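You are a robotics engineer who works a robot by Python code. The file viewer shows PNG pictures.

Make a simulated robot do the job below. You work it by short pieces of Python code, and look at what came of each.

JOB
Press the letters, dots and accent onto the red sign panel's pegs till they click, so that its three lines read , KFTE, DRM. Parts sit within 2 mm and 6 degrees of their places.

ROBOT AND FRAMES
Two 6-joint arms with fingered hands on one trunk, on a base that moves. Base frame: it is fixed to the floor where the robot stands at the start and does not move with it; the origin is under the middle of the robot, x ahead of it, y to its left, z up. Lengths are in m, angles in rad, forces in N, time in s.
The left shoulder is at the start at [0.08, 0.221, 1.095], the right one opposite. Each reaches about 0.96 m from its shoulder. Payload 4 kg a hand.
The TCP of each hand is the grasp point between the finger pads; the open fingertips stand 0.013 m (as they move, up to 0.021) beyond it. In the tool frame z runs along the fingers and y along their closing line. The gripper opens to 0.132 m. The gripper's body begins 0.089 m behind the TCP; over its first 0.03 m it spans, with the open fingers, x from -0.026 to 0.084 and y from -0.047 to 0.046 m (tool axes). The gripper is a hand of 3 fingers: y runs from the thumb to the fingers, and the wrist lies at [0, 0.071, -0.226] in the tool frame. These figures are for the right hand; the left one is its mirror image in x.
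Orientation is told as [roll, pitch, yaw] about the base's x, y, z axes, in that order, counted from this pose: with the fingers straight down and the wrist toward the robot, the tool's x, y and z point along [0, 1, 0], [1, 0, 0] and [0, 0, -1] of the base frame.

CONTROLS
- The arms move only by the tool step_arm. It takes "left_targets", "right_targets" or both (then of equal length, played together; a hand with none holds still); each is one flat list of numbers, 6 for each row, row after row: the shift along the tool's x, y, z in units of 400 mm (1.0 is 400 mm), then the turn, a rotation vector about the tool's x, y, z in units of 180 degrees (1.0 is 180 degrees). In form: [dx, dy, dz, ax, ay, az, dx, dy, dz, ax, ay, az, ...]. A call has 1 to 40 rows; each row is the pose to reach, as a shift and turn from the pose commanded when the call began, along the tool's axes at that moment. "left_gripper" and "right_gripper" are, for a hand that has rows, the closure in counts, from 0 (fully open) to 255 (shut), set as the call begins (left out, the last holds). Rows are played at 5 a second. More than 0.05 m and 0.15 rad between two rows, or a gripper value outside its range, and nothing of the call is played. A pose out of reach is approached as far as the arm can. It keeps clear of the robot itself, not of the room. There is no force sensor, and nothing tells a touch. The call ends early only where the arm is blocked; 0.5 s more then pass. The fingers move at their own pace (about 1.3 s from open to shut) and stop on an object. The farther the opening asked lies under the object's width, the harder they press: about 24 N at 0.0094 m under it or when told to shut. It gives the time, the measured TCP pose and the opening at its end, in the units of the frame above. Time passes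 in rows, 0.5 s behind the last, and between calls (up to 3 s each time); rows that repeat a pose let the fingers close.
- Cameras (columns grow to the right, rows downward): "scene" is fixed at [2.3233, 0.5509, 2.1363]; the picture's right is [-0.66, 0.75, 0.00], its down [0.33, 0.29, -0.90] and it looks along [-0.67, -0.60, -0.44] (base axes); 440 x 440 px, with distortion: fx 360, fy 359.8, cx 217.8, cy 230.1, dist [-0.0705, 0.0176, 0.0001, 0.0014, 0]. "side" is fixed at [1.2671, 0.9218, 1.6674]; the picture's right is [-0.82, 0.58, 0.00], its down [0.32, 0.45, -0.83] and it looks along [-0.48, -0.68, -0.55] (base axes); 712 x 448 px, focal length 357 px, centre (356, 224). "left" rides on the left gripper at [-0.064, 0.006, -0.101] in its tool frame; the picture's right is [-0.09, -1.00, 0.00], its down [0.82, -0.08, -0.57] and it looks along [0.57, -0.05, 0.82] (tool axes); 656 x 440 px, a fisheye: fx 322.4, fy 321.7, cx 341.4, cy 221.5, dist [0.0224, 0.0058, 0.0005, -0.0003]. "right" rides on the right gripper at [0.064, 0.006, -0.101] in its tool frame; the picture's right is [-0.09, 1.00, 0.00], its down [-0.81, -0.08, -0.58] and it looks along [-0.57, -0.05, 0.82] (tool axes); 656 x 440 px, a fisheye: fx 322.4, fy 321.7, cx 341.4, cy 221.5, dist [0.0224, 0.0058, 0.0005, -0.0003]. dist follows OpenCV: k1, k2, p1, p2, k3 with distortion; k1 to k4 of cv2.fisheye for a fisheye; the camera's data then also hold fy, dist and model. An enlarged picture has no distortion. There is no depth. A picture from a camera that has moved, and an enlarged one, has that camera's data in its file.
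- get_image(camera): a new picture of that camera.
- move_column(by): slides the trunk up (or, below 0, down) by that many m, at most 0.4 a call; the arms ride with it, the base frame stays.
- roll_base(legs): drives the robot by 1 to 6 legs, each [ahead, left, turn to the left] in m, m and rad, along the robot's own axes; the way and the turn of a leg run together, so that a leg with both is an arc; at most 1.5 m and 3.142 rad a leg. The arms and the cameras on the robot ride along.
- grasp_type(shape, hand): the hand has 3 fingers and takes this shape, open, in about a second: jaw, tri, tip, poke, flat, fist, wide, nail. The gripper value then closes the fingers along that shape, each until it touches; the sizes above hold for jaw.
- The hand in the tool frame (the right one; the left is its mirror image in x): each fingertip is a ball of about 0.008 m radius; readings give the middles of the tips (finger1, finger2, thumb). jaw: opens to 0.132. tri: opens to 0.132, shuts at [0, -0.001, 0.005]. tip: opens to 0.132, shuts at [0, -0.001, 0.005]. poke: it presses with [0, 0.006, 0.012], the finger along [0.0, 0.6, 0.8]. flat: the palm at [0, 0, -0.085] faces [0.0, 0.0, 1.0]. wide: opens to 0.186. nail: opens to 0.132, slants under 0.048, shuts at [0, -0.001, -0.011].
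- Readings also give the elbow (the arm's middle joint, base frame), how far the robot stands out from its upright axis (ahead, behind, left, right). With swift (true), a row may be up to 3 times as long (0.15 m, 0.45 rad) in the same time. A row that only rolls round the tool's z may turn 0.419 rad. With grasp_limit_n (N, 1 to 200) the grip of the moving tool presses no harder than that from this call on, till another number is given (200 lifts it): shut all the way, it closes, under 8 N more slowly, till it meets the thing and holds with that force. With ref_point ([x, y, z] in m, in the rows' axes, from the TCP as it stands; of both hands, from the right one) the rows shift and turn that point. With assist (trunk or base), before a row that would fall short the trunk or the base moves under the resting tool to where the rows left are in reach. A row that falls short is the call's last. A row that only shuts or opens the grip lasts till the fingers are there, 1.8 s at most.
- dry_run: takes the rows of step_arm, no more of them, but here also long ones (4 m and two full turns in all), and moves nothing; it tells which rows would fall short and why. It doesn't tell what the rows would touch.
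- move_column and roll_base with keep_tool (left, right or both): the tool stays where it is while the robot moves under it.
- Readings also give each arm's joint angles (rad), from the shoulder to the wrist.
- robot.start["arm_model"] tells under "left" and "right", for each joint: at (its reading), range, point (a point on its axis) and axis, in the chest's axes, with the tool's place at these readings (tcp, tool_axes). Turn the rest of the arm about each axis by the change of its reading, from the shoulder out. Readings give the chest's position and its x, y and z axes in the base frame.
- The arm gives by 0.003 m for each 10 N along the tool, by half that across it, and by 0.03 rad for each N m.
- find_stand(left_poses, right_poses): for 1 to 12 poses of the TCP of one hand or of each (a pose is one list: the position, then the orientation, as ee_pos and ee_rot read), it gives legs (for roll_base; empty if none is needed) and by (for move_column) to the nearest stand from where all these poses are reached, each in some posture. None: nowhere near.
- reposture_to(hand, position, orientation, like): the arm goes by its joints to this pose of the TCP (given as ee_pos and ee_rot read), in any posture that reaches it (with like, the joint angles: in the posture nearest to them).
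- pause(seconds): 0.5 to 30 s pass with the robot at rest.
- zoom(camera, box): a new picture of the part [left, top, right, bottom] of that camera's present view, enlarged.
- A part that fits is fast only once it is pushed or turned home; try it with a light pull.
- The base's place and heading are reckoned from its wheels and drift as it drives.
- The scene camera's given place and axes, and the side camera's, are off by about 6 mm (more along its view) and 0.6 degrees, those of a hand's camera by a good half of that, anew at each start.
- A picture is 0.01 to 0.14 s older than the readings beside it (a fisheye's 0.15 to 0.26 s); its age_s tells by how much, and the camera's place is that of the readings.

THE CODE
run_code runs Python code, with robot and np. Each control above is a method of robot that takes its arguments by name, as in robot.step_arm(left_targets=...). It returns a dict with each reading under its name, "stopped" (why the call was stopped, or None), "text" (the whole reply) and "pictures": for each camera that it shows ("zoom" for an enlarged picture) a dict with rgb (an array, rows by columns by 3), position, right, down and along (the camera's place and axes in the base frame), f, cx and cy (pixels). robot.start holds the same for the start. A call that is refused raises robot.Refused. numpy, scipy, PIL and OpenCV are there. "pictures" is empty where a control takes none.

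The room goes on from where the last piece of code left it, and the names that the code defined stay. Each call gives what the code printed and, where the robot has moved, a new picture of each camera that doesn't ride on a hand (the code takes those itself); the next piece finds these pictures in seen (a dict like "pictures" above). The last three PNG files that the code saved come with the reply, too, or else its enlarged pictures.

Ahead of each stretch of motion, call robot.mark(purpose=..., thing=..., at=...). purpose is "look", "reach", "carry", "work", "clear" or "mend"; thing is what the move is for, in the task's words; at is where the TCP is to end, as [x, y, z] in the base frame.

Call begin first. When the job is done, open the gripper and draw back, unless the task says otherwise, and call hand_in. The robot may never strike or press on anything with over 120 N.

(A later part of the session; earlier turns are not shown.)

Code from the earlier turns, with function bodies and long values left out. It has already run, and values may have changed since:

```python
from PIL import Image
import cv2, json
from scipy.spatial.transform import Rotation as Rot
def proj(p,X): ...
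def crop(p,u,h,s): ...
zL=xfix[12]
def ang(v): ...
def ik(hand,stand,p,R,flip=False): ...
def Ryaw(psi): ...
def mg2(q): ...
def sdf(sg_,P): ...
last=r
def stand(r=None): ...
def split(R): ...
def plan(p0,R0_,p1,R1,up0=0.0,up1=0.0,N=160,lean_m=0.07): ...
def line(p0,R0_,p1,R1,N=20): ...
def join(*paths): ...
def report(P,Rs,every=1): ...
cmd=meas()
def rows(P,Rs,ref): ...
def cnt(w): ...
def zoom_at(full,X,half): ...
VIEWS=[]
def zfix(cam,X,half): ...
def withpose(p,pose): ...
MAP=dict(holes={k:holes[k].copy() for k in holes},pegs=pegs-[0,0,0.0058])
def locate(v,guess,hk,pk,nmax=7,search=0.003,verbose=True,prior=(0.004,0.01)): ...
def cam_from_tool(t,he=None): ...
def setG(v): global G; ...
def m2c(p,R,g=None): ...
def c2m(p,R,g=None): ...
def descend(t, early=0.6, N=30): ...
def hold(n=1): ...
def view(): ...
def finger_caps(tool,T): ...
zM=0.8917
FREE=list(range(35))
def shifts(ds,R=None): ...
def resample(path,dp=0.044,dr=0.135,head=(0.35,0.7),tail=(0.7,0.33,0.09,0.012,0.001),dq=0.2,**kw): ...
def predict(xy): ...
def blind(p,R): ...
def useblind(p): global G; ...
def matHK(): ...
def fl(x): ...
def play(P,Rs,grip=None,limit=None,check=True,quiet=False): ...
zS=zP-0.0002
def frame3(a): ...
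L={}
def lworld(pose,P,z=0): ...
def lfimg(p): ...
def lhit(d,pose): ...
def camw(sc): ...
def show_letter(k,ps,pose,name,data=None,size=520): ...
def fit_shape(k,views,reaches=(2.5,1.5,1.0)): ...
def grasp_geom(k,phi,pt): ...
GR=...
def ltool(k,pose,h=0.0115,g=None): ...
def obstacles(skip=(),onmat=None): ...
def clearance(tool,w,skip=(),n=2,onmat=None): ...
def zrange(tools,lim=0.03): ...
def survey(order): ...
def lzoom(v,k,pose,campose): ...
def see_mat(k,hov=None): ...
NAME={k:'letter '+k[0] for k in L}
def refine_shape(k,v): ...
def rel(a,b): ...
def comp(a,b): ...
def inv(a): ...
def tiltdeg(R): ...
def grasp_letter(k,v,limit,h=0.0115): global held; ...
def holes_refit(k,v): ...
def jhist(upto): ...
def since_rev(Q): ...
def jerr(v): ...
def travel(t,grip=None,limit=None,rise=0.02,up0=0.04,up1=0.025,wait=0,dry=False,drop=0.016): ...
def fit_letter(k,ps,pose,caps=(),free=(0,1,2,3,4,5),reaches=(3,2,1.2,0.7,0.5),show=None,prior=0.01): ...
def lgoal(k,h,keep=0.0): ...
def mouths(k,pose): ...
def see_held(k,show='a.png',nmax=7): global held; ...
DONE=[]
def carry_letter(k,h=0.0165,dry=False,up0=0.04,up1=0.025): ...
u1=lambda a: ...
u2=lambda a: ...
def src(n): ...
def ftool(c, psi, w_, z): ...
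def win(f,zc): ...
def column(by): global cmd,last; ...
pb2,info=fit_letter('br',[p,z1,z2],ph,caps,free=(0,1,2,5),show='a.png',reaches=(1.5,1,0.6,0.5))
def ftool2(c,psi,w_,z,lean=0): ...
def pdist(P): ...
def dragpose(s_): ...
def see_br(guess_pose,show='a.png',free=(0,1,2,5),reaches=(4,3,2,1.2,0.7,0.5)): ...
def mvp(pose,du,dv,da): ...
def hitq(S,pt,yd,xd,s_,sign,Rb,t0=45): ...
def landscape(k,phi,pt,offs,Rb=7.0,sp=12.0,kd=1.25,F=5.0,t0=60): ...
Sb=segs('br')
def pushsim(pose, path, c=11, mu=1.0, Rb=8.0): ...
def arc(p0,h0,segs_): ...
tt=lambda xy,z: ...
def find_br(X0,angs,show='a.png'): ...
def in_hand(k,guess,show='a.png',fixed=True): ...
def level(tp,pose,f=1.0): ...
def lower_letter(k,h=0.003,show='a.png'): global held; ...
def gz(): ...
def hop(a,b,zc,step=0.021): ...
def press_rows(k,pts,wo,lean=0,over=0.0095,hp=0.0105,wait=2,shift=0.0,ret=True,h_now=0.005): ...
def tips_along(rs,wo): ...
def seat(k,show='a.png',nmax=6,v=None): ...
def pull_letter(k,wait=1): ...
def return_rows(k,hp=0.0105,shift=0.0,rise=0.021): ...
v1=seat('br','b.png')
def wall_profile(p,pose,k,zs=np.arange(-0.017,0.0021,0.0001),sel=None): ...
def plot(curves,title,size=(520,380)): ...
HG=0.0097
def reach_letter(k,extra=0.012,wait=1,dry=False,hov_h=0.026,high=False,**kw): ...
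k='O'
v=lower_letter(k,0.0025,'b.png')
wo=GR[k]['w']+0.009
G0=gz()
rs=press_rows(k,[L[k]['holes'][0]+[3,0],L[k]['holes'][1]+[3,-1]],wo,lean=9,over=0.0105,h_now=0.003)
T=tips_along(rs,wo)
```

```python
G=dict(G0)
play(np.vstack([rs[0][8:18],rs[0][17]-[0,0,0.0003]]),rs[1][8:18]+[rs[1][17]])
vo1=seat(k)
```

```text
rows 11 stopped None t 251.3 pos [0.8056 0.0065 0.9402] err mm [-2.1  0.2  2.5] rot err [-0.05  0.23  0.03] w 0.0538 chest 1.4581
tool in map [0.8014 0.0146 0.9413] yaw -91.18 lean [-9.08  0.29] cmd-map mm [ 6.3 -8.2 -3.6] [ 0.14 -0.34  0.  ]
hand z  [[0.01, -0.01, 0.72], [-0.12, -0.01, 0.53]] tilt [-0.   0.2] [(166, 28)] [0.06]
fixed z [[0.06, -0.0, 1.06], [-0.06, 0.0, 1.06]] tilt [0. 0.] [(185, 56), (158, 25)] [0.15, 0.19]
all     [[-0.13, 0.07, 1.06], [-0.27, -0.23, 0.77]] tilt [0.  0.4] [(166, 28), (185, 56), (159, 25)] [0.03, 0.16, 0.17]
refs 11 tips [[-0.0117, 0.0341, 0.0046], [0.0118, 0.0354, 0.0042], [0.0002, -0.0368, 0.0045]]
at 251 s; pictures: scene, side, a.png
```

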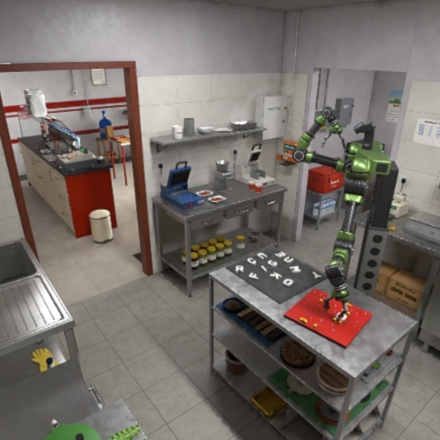

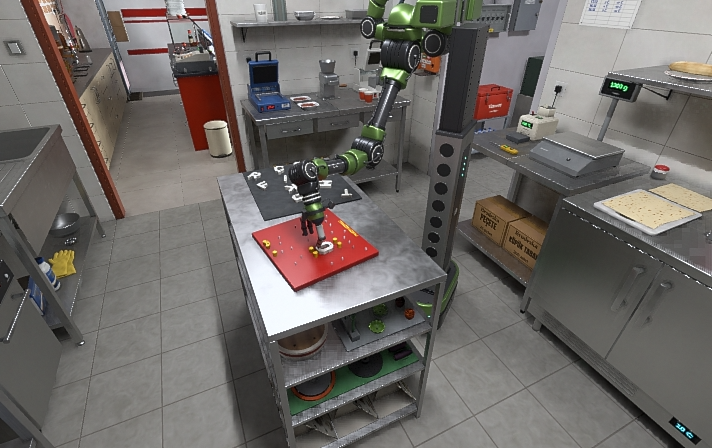

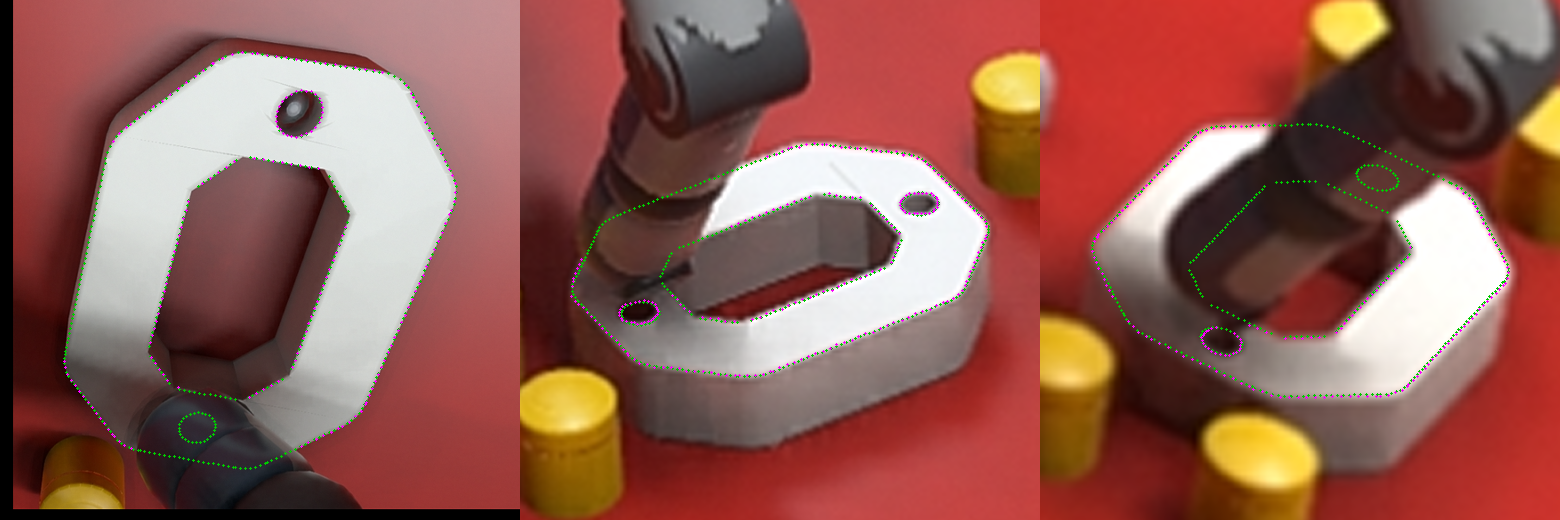

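```python
G=dict(G0)
P_=rs[0][23:].copy();P_[0,2]+=0.001
play(P_,rs[1][23:])
v=pull_letter(k,wait=1)
```

```text
rows 8 stopped None t 253.1 pos [0.7862 0.0468 0.9199] err mm [0.3 1.5 3.2] rot err [-0.12 -0.05  0.03] w 0.0537 chest 1.4581
rows 5 stopped None t 255.1 pos [0.7861 0.0447 0.9251] err mm [ 0.2 -0.6  3.9] rot err [-0.12 -0.05  0.03] w 0.043 chest 1.4582
tool in map [0.782  0.0524 0.9257] yaw -91.28 lean [-0.11 -0.34] cmd-map mm [ 3.9 -7.1 -4.6] [0.16 0.11 0.08]
hand z  [[0.09, -0.0, 0.47], [-0.04, -0.0, 0.56]] tilt [-0.  -0.1] [(175, 56)] [0.06]
fixed z [[0.06, -0.0, 0.95], [-0.06, 0.0, 0.95]] tilt [0. 0.] [(126, 28), (185, 56)] [0.22, 0.18]
all     [[-0.07, 0.22, 0.76], [-0.21, -0.16, 0.72]] tilt [-0.  0.] [(174, 56), (124, 28), (184, 56)] [0.02, 0.33, 0.16]
refs 10 tips [[-0.0121, 0.0291, 0.0045], [0.0127, 0.029, 0.005], [-0.0002, -0.0291, 0.0038]]
at 255 s; pictures: scene, side, a.png
```

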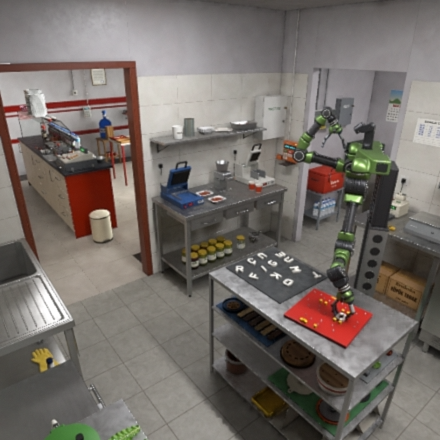

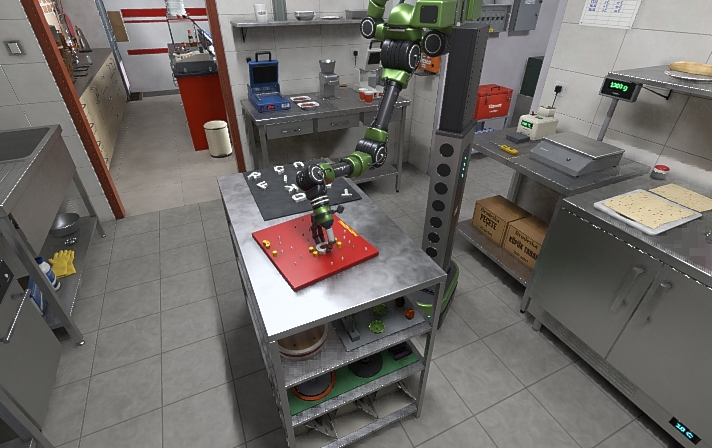

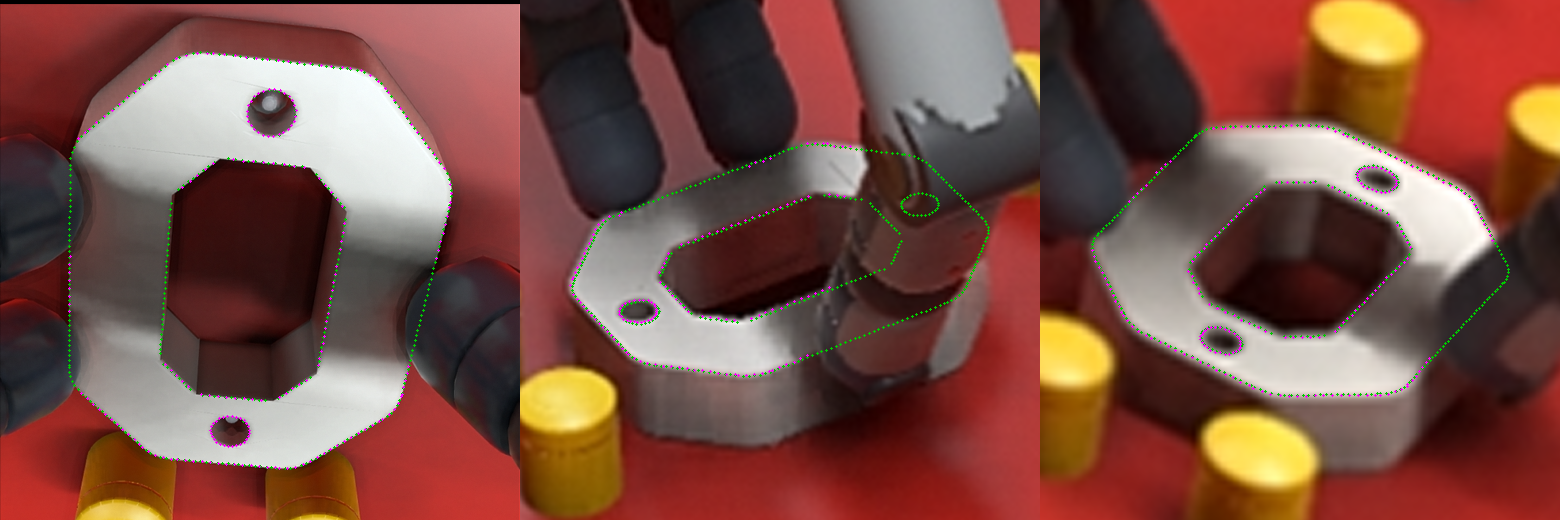

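```python
def placed(k,v):
    DONE.append(k);g=L[k]['goal'];MAP['holes'][k]=lworld((g[0]+[0,0,0.0005],g[1]),L[k]['holes'])
placed('O',v)
def rect(p,pose,half=(21,11),res=0.028):
    U,V=np.meshgrid(np.arange(-half[0],half[0],res),np.arange(half[1]-1.5,-half[1]+1,-res));uv=proj(p,lworld(pose,np.c_[U.ravel(),V.ravel()])).reshape(U.shape+(2,)).astype(np.float32)
    im=cv2.remap(p['rgb'].astype(np.float32),uv[...,0],uv[...,1],cv2.INTER_CUBIC)[...,:2].mean(-1);m=(sdf(Sb,np.dstack([U,V]))[0]<-0.1).astype(np.float32)
    bg=cv2.GaussianBlur(im*m,(0,0),40)/(cv2.GaussianBlur(m,(0,0),40)+1e-6);return (np.clip(128+(im/(bg+1)-1)*900,0,255)*m).astype(np.uint8)
ims=[]
for x in [VIEWS[56]]+[x for x in VIEWS if 'lz' in x and abs(x['r']['clock']-176.0)<0.05][:1]+[v1]:
    p=withpose(x['lz'],x['pose']);g0=x.get('letter',pb2);q,info=fit_letter('br',[p],g0,finger_caps(x['tool'],x['r']['left_fingertips']),free=(0,1,2,5),reaches=(1.5,1,0.6,0.5));ims.append(rect(p,q))
Image.fromarray(np.vstack(ims)).save('a.png')
```

```text
at 255 s; pictures: none, as the robot has not moved
```

```python
print([i.shape for i in ims])
Image.fromarray(np.dstack([np.vstack(ims)]*3)).resize((1000,1300),Image.LANCZOS).save('cmp.png')
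```

```text
[(697, 1500), (697, 1500), (697, 1500)]
at 255 s; pictures: cmp.png
```

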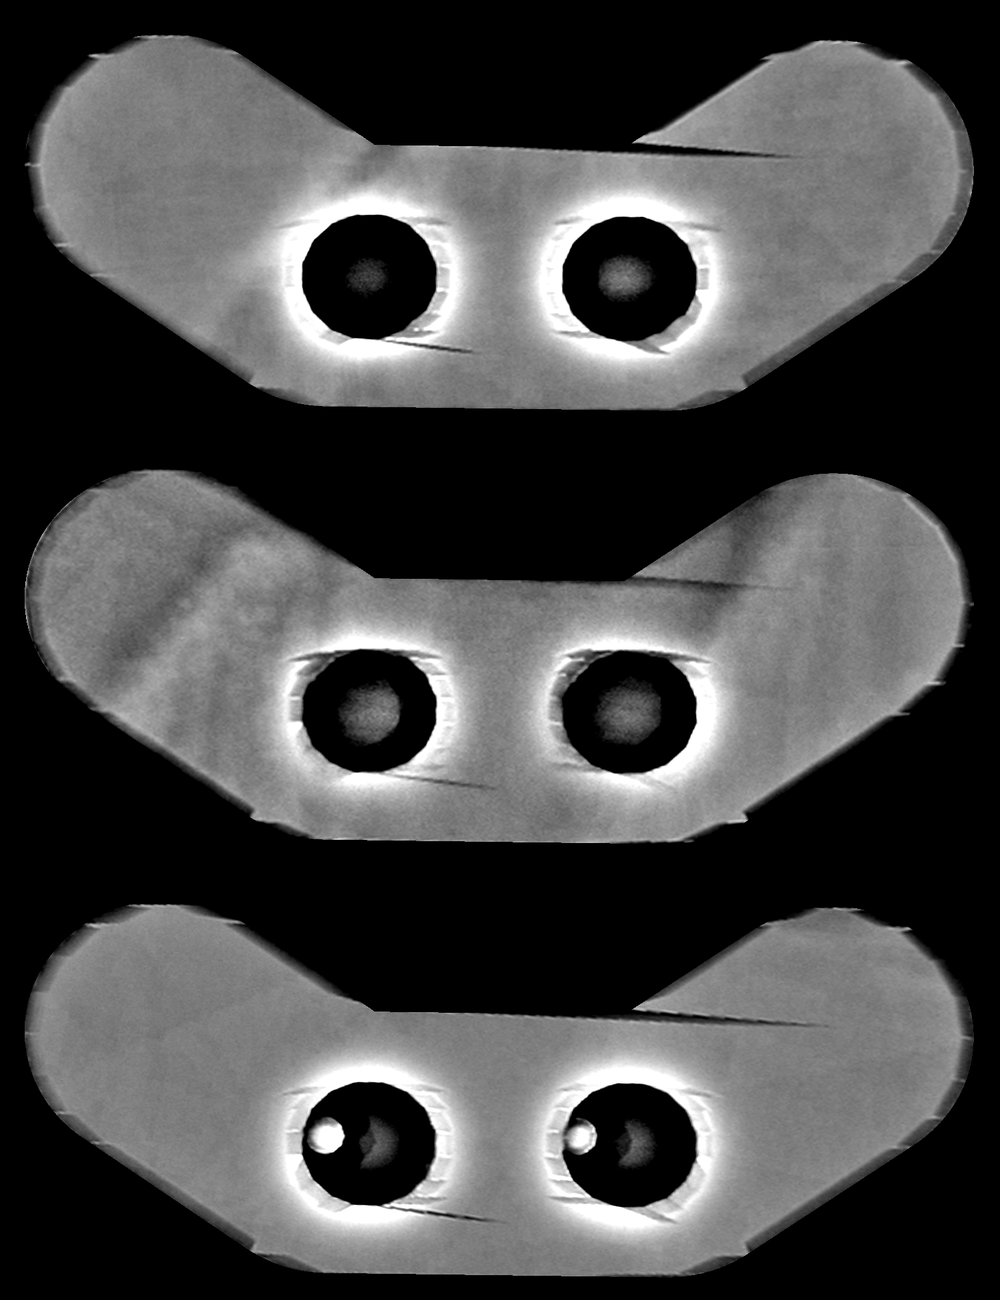

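```python
def rect2(p,pose,res=0.03):
    U,V=np.meshgrid(np.arange(-11,21,res),np.arange(5,-9.5,-res));uv=proj(p,lworld(pose,np.c_[U.ravel(),V.ravel()])).reshape(U.shape+(2,)).astype(np.float32)
    im=cv2.remap(p['rgb'].astype(np.float32),uv[...,0],uv[...,1],cv2.INTER_CUBIC)[...,:2].mean(-1);Q=np.dstack([U,V])
    m=((sdf(Sb,Q)[0]<-0.6)&(np.linalg.norm(Q-L['br']['holes'][0],axis=2)>3.4)&(np.linalg.norm(Q-L['br']['holes'][1],axis=2)>3.4)).astype(np.float32)
    bg=cv2.GaussianBlur(im*m,(0,0),25)/(cv2.GaussianBlur(m,(0,0),25)+1e-6);return cv2.resize((np.clip(170+(im/(bg+1)-1)*900,0,255)).astype(np.uint8),(780,354),interpolation=cv2.INTER_AREA)
sel=[VIEWS[56],VIEWS[57]]+[[x for x in VIEWS if 'lz' in x and abs(x['r']['clock']-t_)<0.05][0] for t_ in(176.0,189.2,193.4,196.1,200.3,219.2)]
ims=[]
for x in sel:
    p=withpose(x['lz'],x['pose']);g0=x.get('letter',pb2 if x['r']['clock']>170 else VIEWS[56]['letter'])
    q,info=fit_letter('br',[p],g0,finger_caps(x['tool'],x['r']['left_fingertips']),reaches=(2.5,1.5,1,0.6,0.5));im=np.dstack([rect2(p,q)]*3);cv2.putText(im,'t %.0f a %.0f'%(x['r']['clock'],np.degrees(ang(q[1][:2,1]))),(5,22),0,0.7,(255,0,0),2);ims.append(im)
Image.fromarray(np.vstack([np.hstack(ims[i:i+2]) for i in range(0,8,2)])).save('cmp.png')
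```

```text
at 255 s; pictures: cmp.png
```

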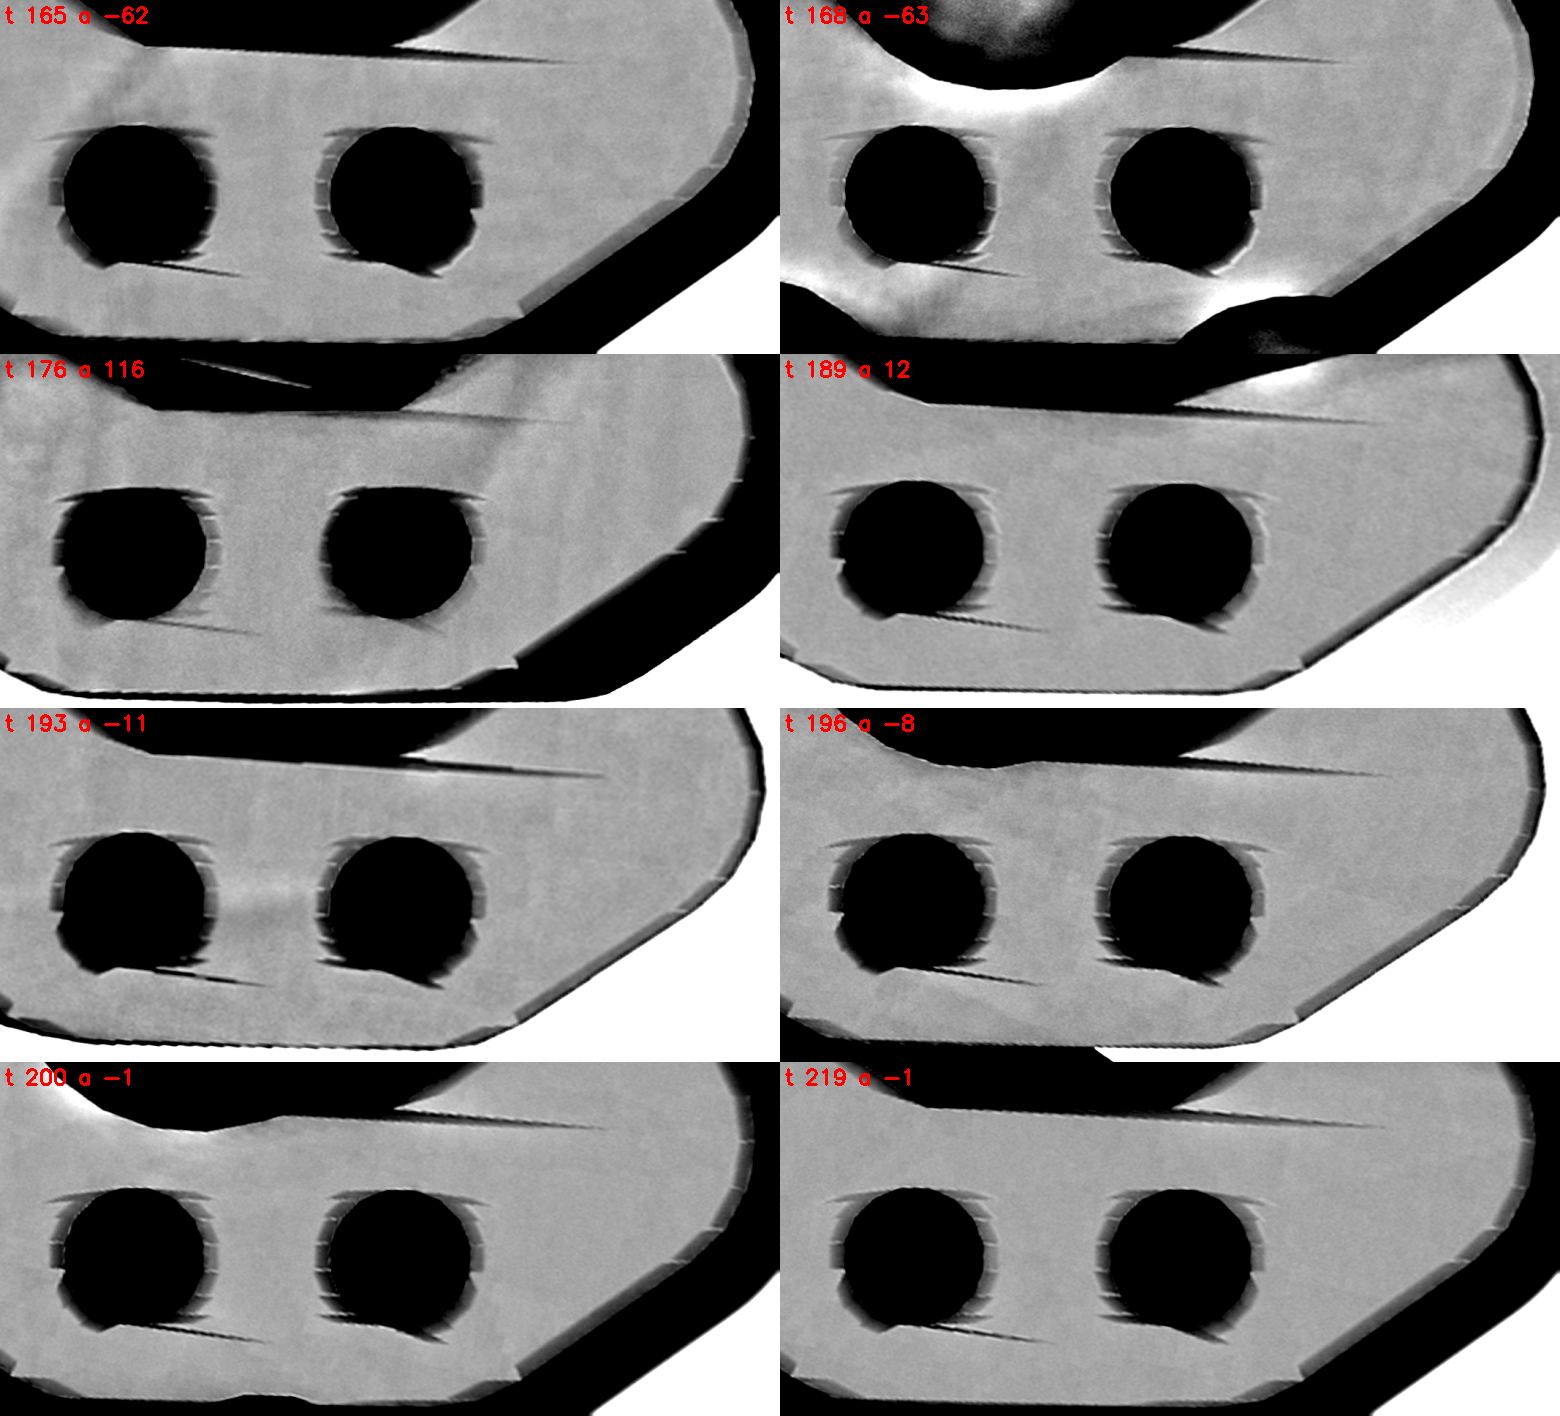

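```python
s=stand();gN=grasp_geom('br',197,(7.0,-3));print(gN)
g=L['br']['goal'];gp_=ltool('br',(g[0]+[0,0,0.0005],g[1]),HG,gN);print(np.degrees(split(gp_[1])[0]),[ik('left',s,*blind(gp_[0]+[0,0,dz],gp_[1])) for dz in(0,0.03)])
for x in (0.80,0.81,0.82,0.83):
    for a_ in (80,86,92):
        row=[]
        for y in(-0.30,-0.36):
            T=ltool('br',(np.array([x,y,zL]),frame3(np.radians(a_))),HG,gN);row+=[round(float(mg2(ik('left',s,*blind(T[0]+[0,0,dz],T[1])))),2) for dz in(0,0.03)]
        T=ltool('br',(np.array([x,-0.335,zL]),frame3(np.radians(a_-180))),HG,GR['br'])
        print(x,a_,'N',row,'P pick',[round(float(mg2(ik('left',s,*blind(T[0]+[0,0,dz],T[1])))),2) for dz in(0,0.03)])
```

```text
{'phi': 197, 'c': array([ 6.6163, -1.7449]), 'w': np.float64(0.008575000000005368), 'ang': (-18, 18, -18), 'df': np.float64(0.0)}
-163.79822517233717 [array([ 1.2358,  0.6354,  0.9311, -0.1504, -0.882 , -2.9063]), array([ 1.2358,  0.6279,  1.0315, -0.1403, -0.974 , -2.9231])]
0.8 80 N [0.13, 0.06, 0.13, 0.05] P pick [0.24, 0.17]
0.8 86 N [0.09, 0.01, 0.1, 0.01] P pick [0.29, 0.22]
0.8 92 N [0.05, -0.03, 0.07, -0.02] P pick [0.35, 0.28]
0.81 80 N [0.15, 0.08, 0.17, 0.08] P pick [0.26, 0.19]
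0.81 86 N [0.11, 0.03, 0.13, 0.04] P pick [0.31, 0.24]
0.81 92 N [0.07, -0.01, 0.11, 0.01] P pick [0.36, 0.29]
0.82 80 N [0.18, 0.1, 0.19, 0.11] P pick [0.28, 0.21]
0.82 86 N [0.14, 0.06, 0.14, 0.07] P pick [0.33, 0.26]
0.82 92 N [0.11, 0.02, 0.08, 0.05] P pick [0.38, 0.31]
0.83 80 N [0.21, 0.13, 0.11, 0.14] P pick [0.3, 0.23]
0.83 86 N [0.17, 0.09, 0.03, 0.11] P pick [0.34, 0.27]
0.83 92 N [0.14, 0.05, -0.1, 0.09] P pick [0.37, 0.32]
at 255 s; pictures: none, as the robot has not moved
```

```python
GRP=dict(GR['br']);GR['br']=gN
seatpose=(g[0]+[0,0,0.0005],g[1])
gp_=ltool('br',seatpose,HG);hov=(gp_[0]+[0,0,0.024],gp_[1]);t=blind(*hov)
robot.mark(purpose='mend',thing=NAME['br'],at=fl(blind(*gp_)[0]))
travel(t,grip=cnt(0.052),wait=1,rise=0.016,up0=0.02,up1=0.012,drop=0.006);useblind(hov[0])
v=seat('br')
```

```text
rows 19 stopped None t 260.4 pos [ 0.9385 -0.0978  0.9426] err mm [-2.9 -0.5  2.7] rot err [ 0.11  0.03 -0.01] w 0.0517 chest 1.4578
tool in map [ 0.9351 -0.0892  0.9424] yaw -163.82 lean [0.05 0.16] cmd-map mm [ 6.3 -8.1 -2.5] [-0.05 -0.16  0.02]
hand z  [[0.33, 0.17, 0.29], [0.41, -0.14, 0.27]] tilt [ 0.1 -1.5] [(76, 56)] [0.04]
fixed z [[-0.04, 0.16, 1.25], [0.04, -0.16, 1.25]] tilt [0. 0.] [(83, 56), (45, 36)] [0.15, 0.28]
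all     [[0.26, 0.53, 1.06], [0.35, 0.21, 1.02]] tilt [ 0.2 -1.7] [(80, 56), (83, 56), (46, 38)] [0.03, 0.3, 0.3]
refs 7 tips [[-0.0118, 0.033, 0.0048], [0.0122, 0.0327, 0.0047], [-0.0003, -0.0339, 0.0041]]
at 260 s; pictures: scene, side, a.png
```

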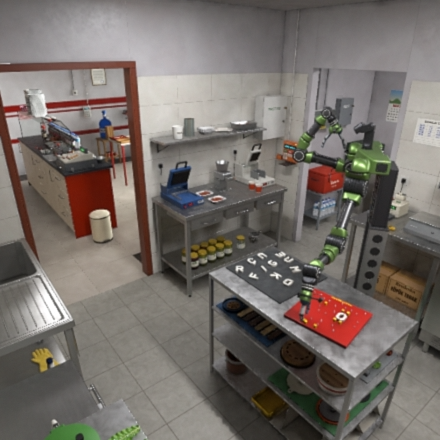

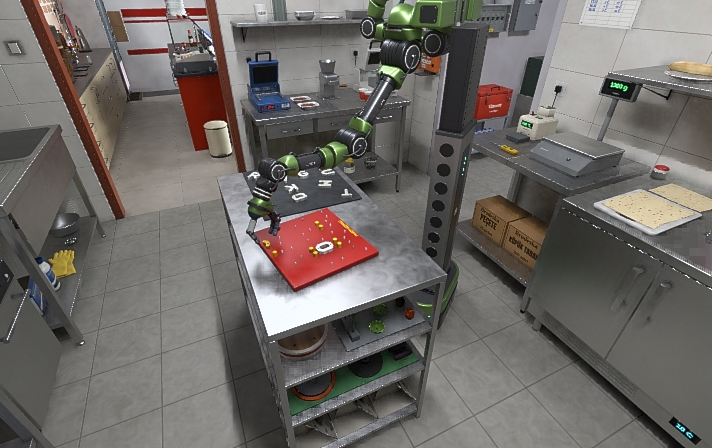

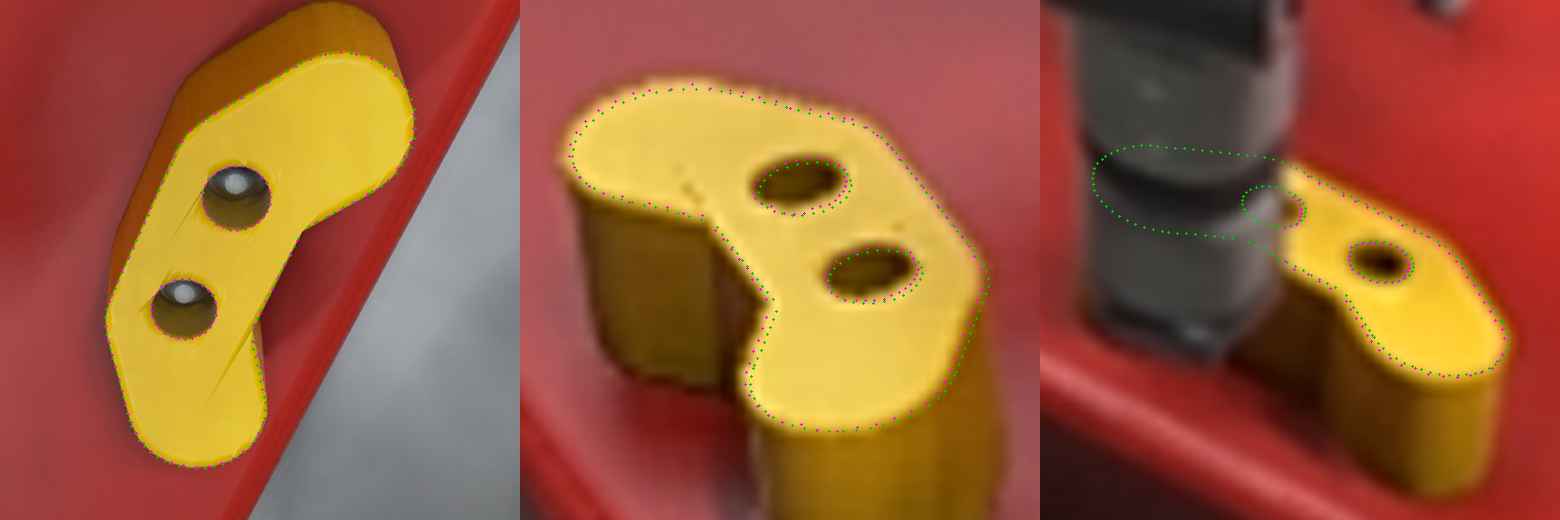

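```python
want=ltool('br',seatpose,0.0095);t=m2c(*want)
play(*resample(descend(t),dp=0.009,head=(0.5,),tail=(0.5,0.1)),grip=cnt(0.021),quiet=True)
r=play(*hold(1),grip=255,limit=3)
play(*shifts([(0,0,2),(0,0,7),(0,0,13),(0,0,17.5),(0,0,18.5),(0,0,18.6)]))
held=rel(want,seatpose)
v=see_held('br',nmax=5)
print(((np.array(last['left_fingertips'])-held[0])@held[1]*1000).round(1).tolist())
```

```text
rows 1 stopped None t 263.2 pos [ 0.9396 -0.0963  0.9183] err mm [-2.   0.1  1.9] rot err [ 0.14  0.25 -0.03] w 0.0068 chest 1.4578
rows 6 stopped None t 264.7 pos [ 0.9383 -0.0961  0.9369] err mm [-3.3  0.3  1.9] rot err [ 0.16  0.19 -0.03] w 0.0063 chest 1.4578
tool in map [ 0.9348 -0.0888  0.9381] yaw -163.84 lean [0.06 0.15] cmd-map mm [ 6.9 -7.6 -3.1] [-0.1  -0.3   0.06]
hand: mouths-pegs [[-0.15, -0.46, 18.82], [-0.09, -0.77, 18.64]] tilt [ 0.9 -1.3] {'n': [(61, 56)], 'res': [0.04], 'grow': [0.02, -0.03]}
all:  mouths-pegs [[-0.38, 0.27, 20.06], [-0.33, -0.04, 19.79]] tilt [ 1.4 -1.5] {'n': [(65, 56), (69, 56), (41, 28)], 'res': [0.04, 0.3, 0.34], 'grow': [-0.1, -0.01, -0.06, 0.04, -0.15, 0.03]}
refs 7 slid in hand [-0.29  0.07 -0.34] static offset [ 6.1 -8.9 -3.3] tips [[-0.0122, 0.0102, 0.0063], [0.0121, 0.0123, 0.0046], [0.0001, -0.0134, 0.0041]]
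[[-1.6, -15.1, -6.1], [22.2, -9.9, -4.0], [3.1, 11.1, -4.5]]
at 265 s; pictures: scene, side, a.png
```

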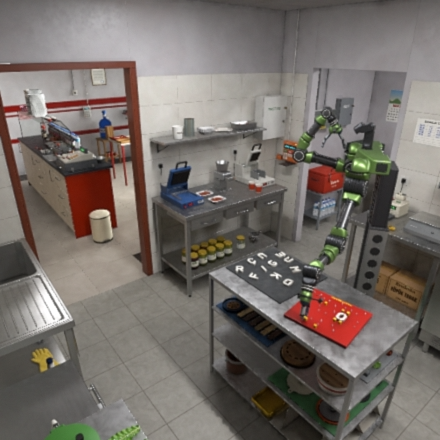

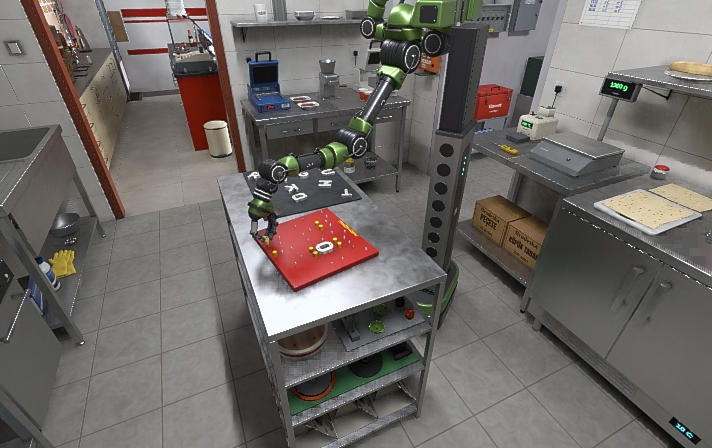

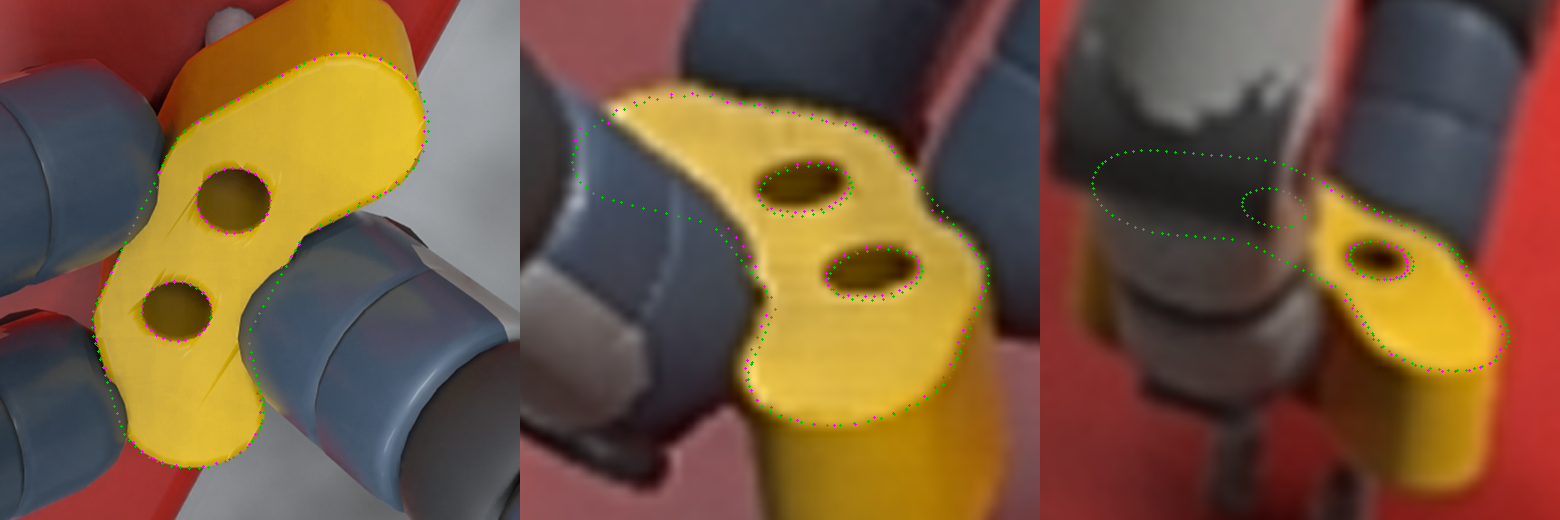

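```python
held=level(v['tool'],v['letter'],0.5)
FREE+= [33,34]
tgt=(np.array([0.815,-0.305,zL+0.0003]),frame3(np.radians(80)));t=blind(*comp(tgt,inv(held)))
robot.mark(purpose='mend',thing=NAME['br'],at=fl(t[0]))
post=line(t[0]+[0,0,0.014],t[1],t[0],t[1],N=6);path=join(plan(cmd[0],cmd[1],post[0][0],t[1],0.012,0.03),post)
rs=resample(path,head=(0.2,0.5,0.8),tail=(0.75,0.5,0.3,0.15,0.06,0.015))
print(len(rs[0]));report(*rs,2)
play(*rs);useblind(t[0]-predict(t[0][:2]))
assert last['left_gripper_width']>0.003
v=find_br(tgt[0],[tgt]);q,info=fit_letter('br',v['ps'],v['letter'],v['caps'],reaches=(1.5,1,0.6));print(q[0],tiltdeg(q[1]),info)
```

```text
17
0 [ 0.9398 -0.1001  0.9375] yaw -162 lean 0 [ 1.2293  0.6185  1.0241 -0.1647 -0.9593 -2.8822]
2 [ 0.9268 -0.1252  0.941 ] yaw -153 lean 0 [ 1.1697  0.5794  1.101  -0.3168 -1.0499 -2.6337]
4 [ 0.9062 -0.1651  0.9422] yaw -138 lean 0 [ 1.0753  0.5468  1.1599 -0.5046 -1.2161 -2.2888]
6 [ 0.8853 -0.2057  0.9414] yaw -123 lean 1 [ 0.9837  0.5408  1.1681 -0.6274 -1.4069 -1.9861]
8 [ 0.864  -0.247   0.9386] yaw -108 lean 1 [ 0.8987  0.555   1.1373 -0.6861 -1.6048 -1.705 ]
10 [ 0.8423 -0.2889  0.9324] yaw -93 lean 1 [ 0.8226  0.5835  1.0724 -0.6795 -1.7901 -1.4213]
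12 [ 0.8286 -0.3154  0.9221] yaw -84 lean 1 [ 0.7796  0.6075  1.0022 -0.637  -1.88   -1.2244]
14 [ 0.827  -0.3186  0.9053] yaw -83 lean 1 [ 0.7746  0.6168  0.9373 -0.6208 -1.8496 -1.1693]
16 [ 0.827  -0.3186  0.9021] yaw -83 lean 1 [ 0.7746  0.6184  0.9251 -0.6191 -1.8411 -1.163 ]
rows 17 stopped None t 268.4 pos [ 0.8259 -0.3195  0.9041] err mm [-1.1 -0.9  2. ] rot err [ 0.22 -0.07 -0.15] w 0.0063 chest 1.4579
tool in map [ 0.8225 -0.3096  0.9076] yaw -83.08 lean [-0.84 -0.39] cmd-map mm [ 4.5 -9.  -5.5] [-0.12 -0.1   0.21]
6 [ 0.8171 -0.3067  0.9058] 79.5 {'n': [(61, 56), (28, 10), (45, 47)], 'res': [0.08, 0.36, 0.18], 'grow': [0.12, -0.06, -0.27, -0.01, 0.05, 0.03]}
[ 0.8167 -0.3068  0.9065] [1.6 0.4] {'n': [(59, 56), (31, 12), (47, 50)], 'res': [0.04, 0.17, 0.17], 'grow': [0.04, -0.04, -0.01, -0.09, -0.01, 0.08]}
at 268 s; pictures: scene, side, a.png
```

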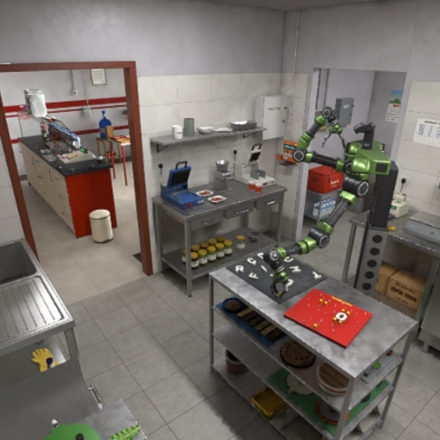

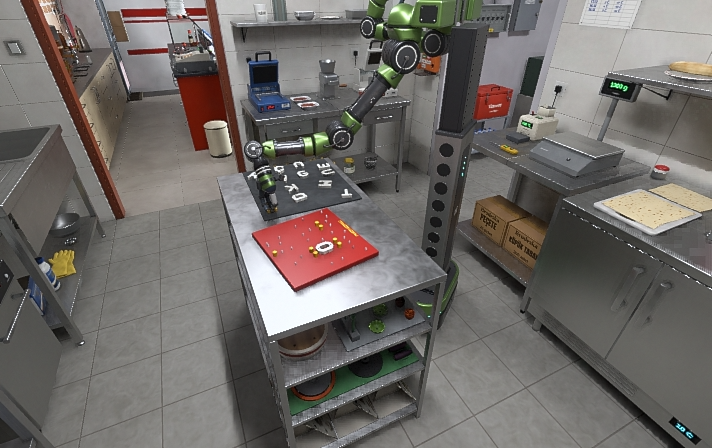

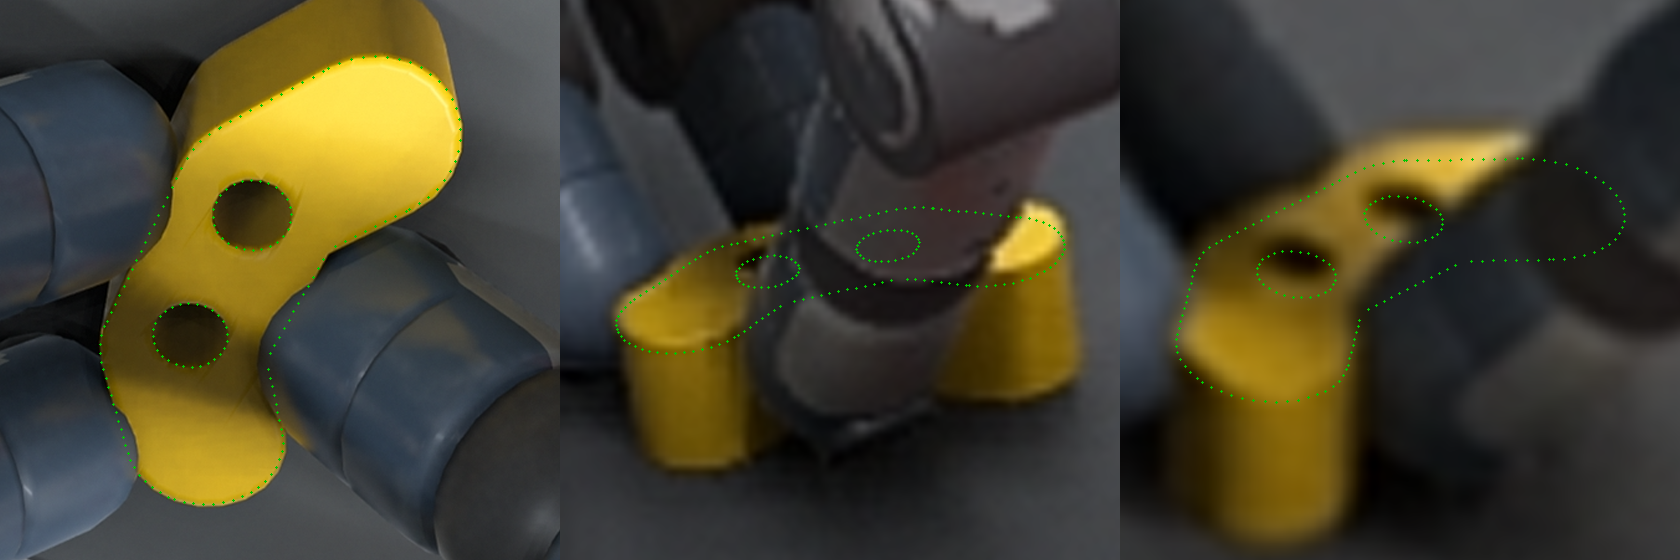

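```python
pm_=(np.r_[q[0][:2],zM],frame3(ang(q[1][:2,1])));Rs_=Ryaw(np.radians(-84))@Rot.from_rotvec([np.radians(-3),0,0]).as_matrix();th40=np.array([0,-0.029,0.004])
def tpose(base,u,v_,h): return m2c(base[0]+base[1]@np.array([u,v_,h])/1000-Rs_@th40,Rs_)
W=[(4.5,22,11),(1.5,17.5,10.3),(0,14.2,10.1),(0,11.8,10.8),(0,8.3,14),(0,3,18.8),(0,-3,21.8),(0,-6.5,22.8),(0,-7,23)]
Ts=[(cmd[0]-[0,0,0.0004],cmd[1])]*2+[tpose(pm_,*w_) for w_ in W]
print(((c2m(*cmd)[0]+c2m(*cmd)[1]@th40-pm_[0])@pm_[1]*1000).round(1))
robot.mark(purpose='mend',thing=NAME['br'],at=fl(Ts[-1][0]))
play(np.array([t_[0] for t_ in Ts]),[t_[1] for t_ in Ts],grip=cnt(0.040))
def look3(X,name='a.png'):
    v=view();guess=cam_from_tool(c2m(*cmd));locate(v,guess,matHK(),FREE,search=0.004,nmax=6,verbose=False);setG(v)
    v['lz']=zoom_at(withpose(v['full'],v['pose']),X,85);v['ps']=[withpose(v['lz'],v['pose']),zfix('side',X,37),zfix('scene',X,36)]
    Image.fromarray(np.hstack([cv2.resize(crop(p,proj(p,X)[0],0.034*p['f']/np.linalg.norm(p['position']-X),4),(540,540)) for p in v['ps']])).save(name);return v
v=look3(pm_[0]+pm_[1]@np.array([0,-0.012,0.008]))
```

```text
[-2.4 25.9 11.5]
rows 11 stopped None t 272.0 pos [ 0.8211 -0.3504  0.9175] err mm [-1.9  0.9  2.8] rot err [0.03 0.09 0.13] w 0.0394 chest 1.4579
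tool in map [ 0.8184 -0.3411  0.919 ] yaw -83.84 lean [-3.03  0.06] cmd-map mm [  4.6 -10.2  -4.3] [-0.08 -0.48  0.06]
at 272 s; pictures: scene, side, a.png
```

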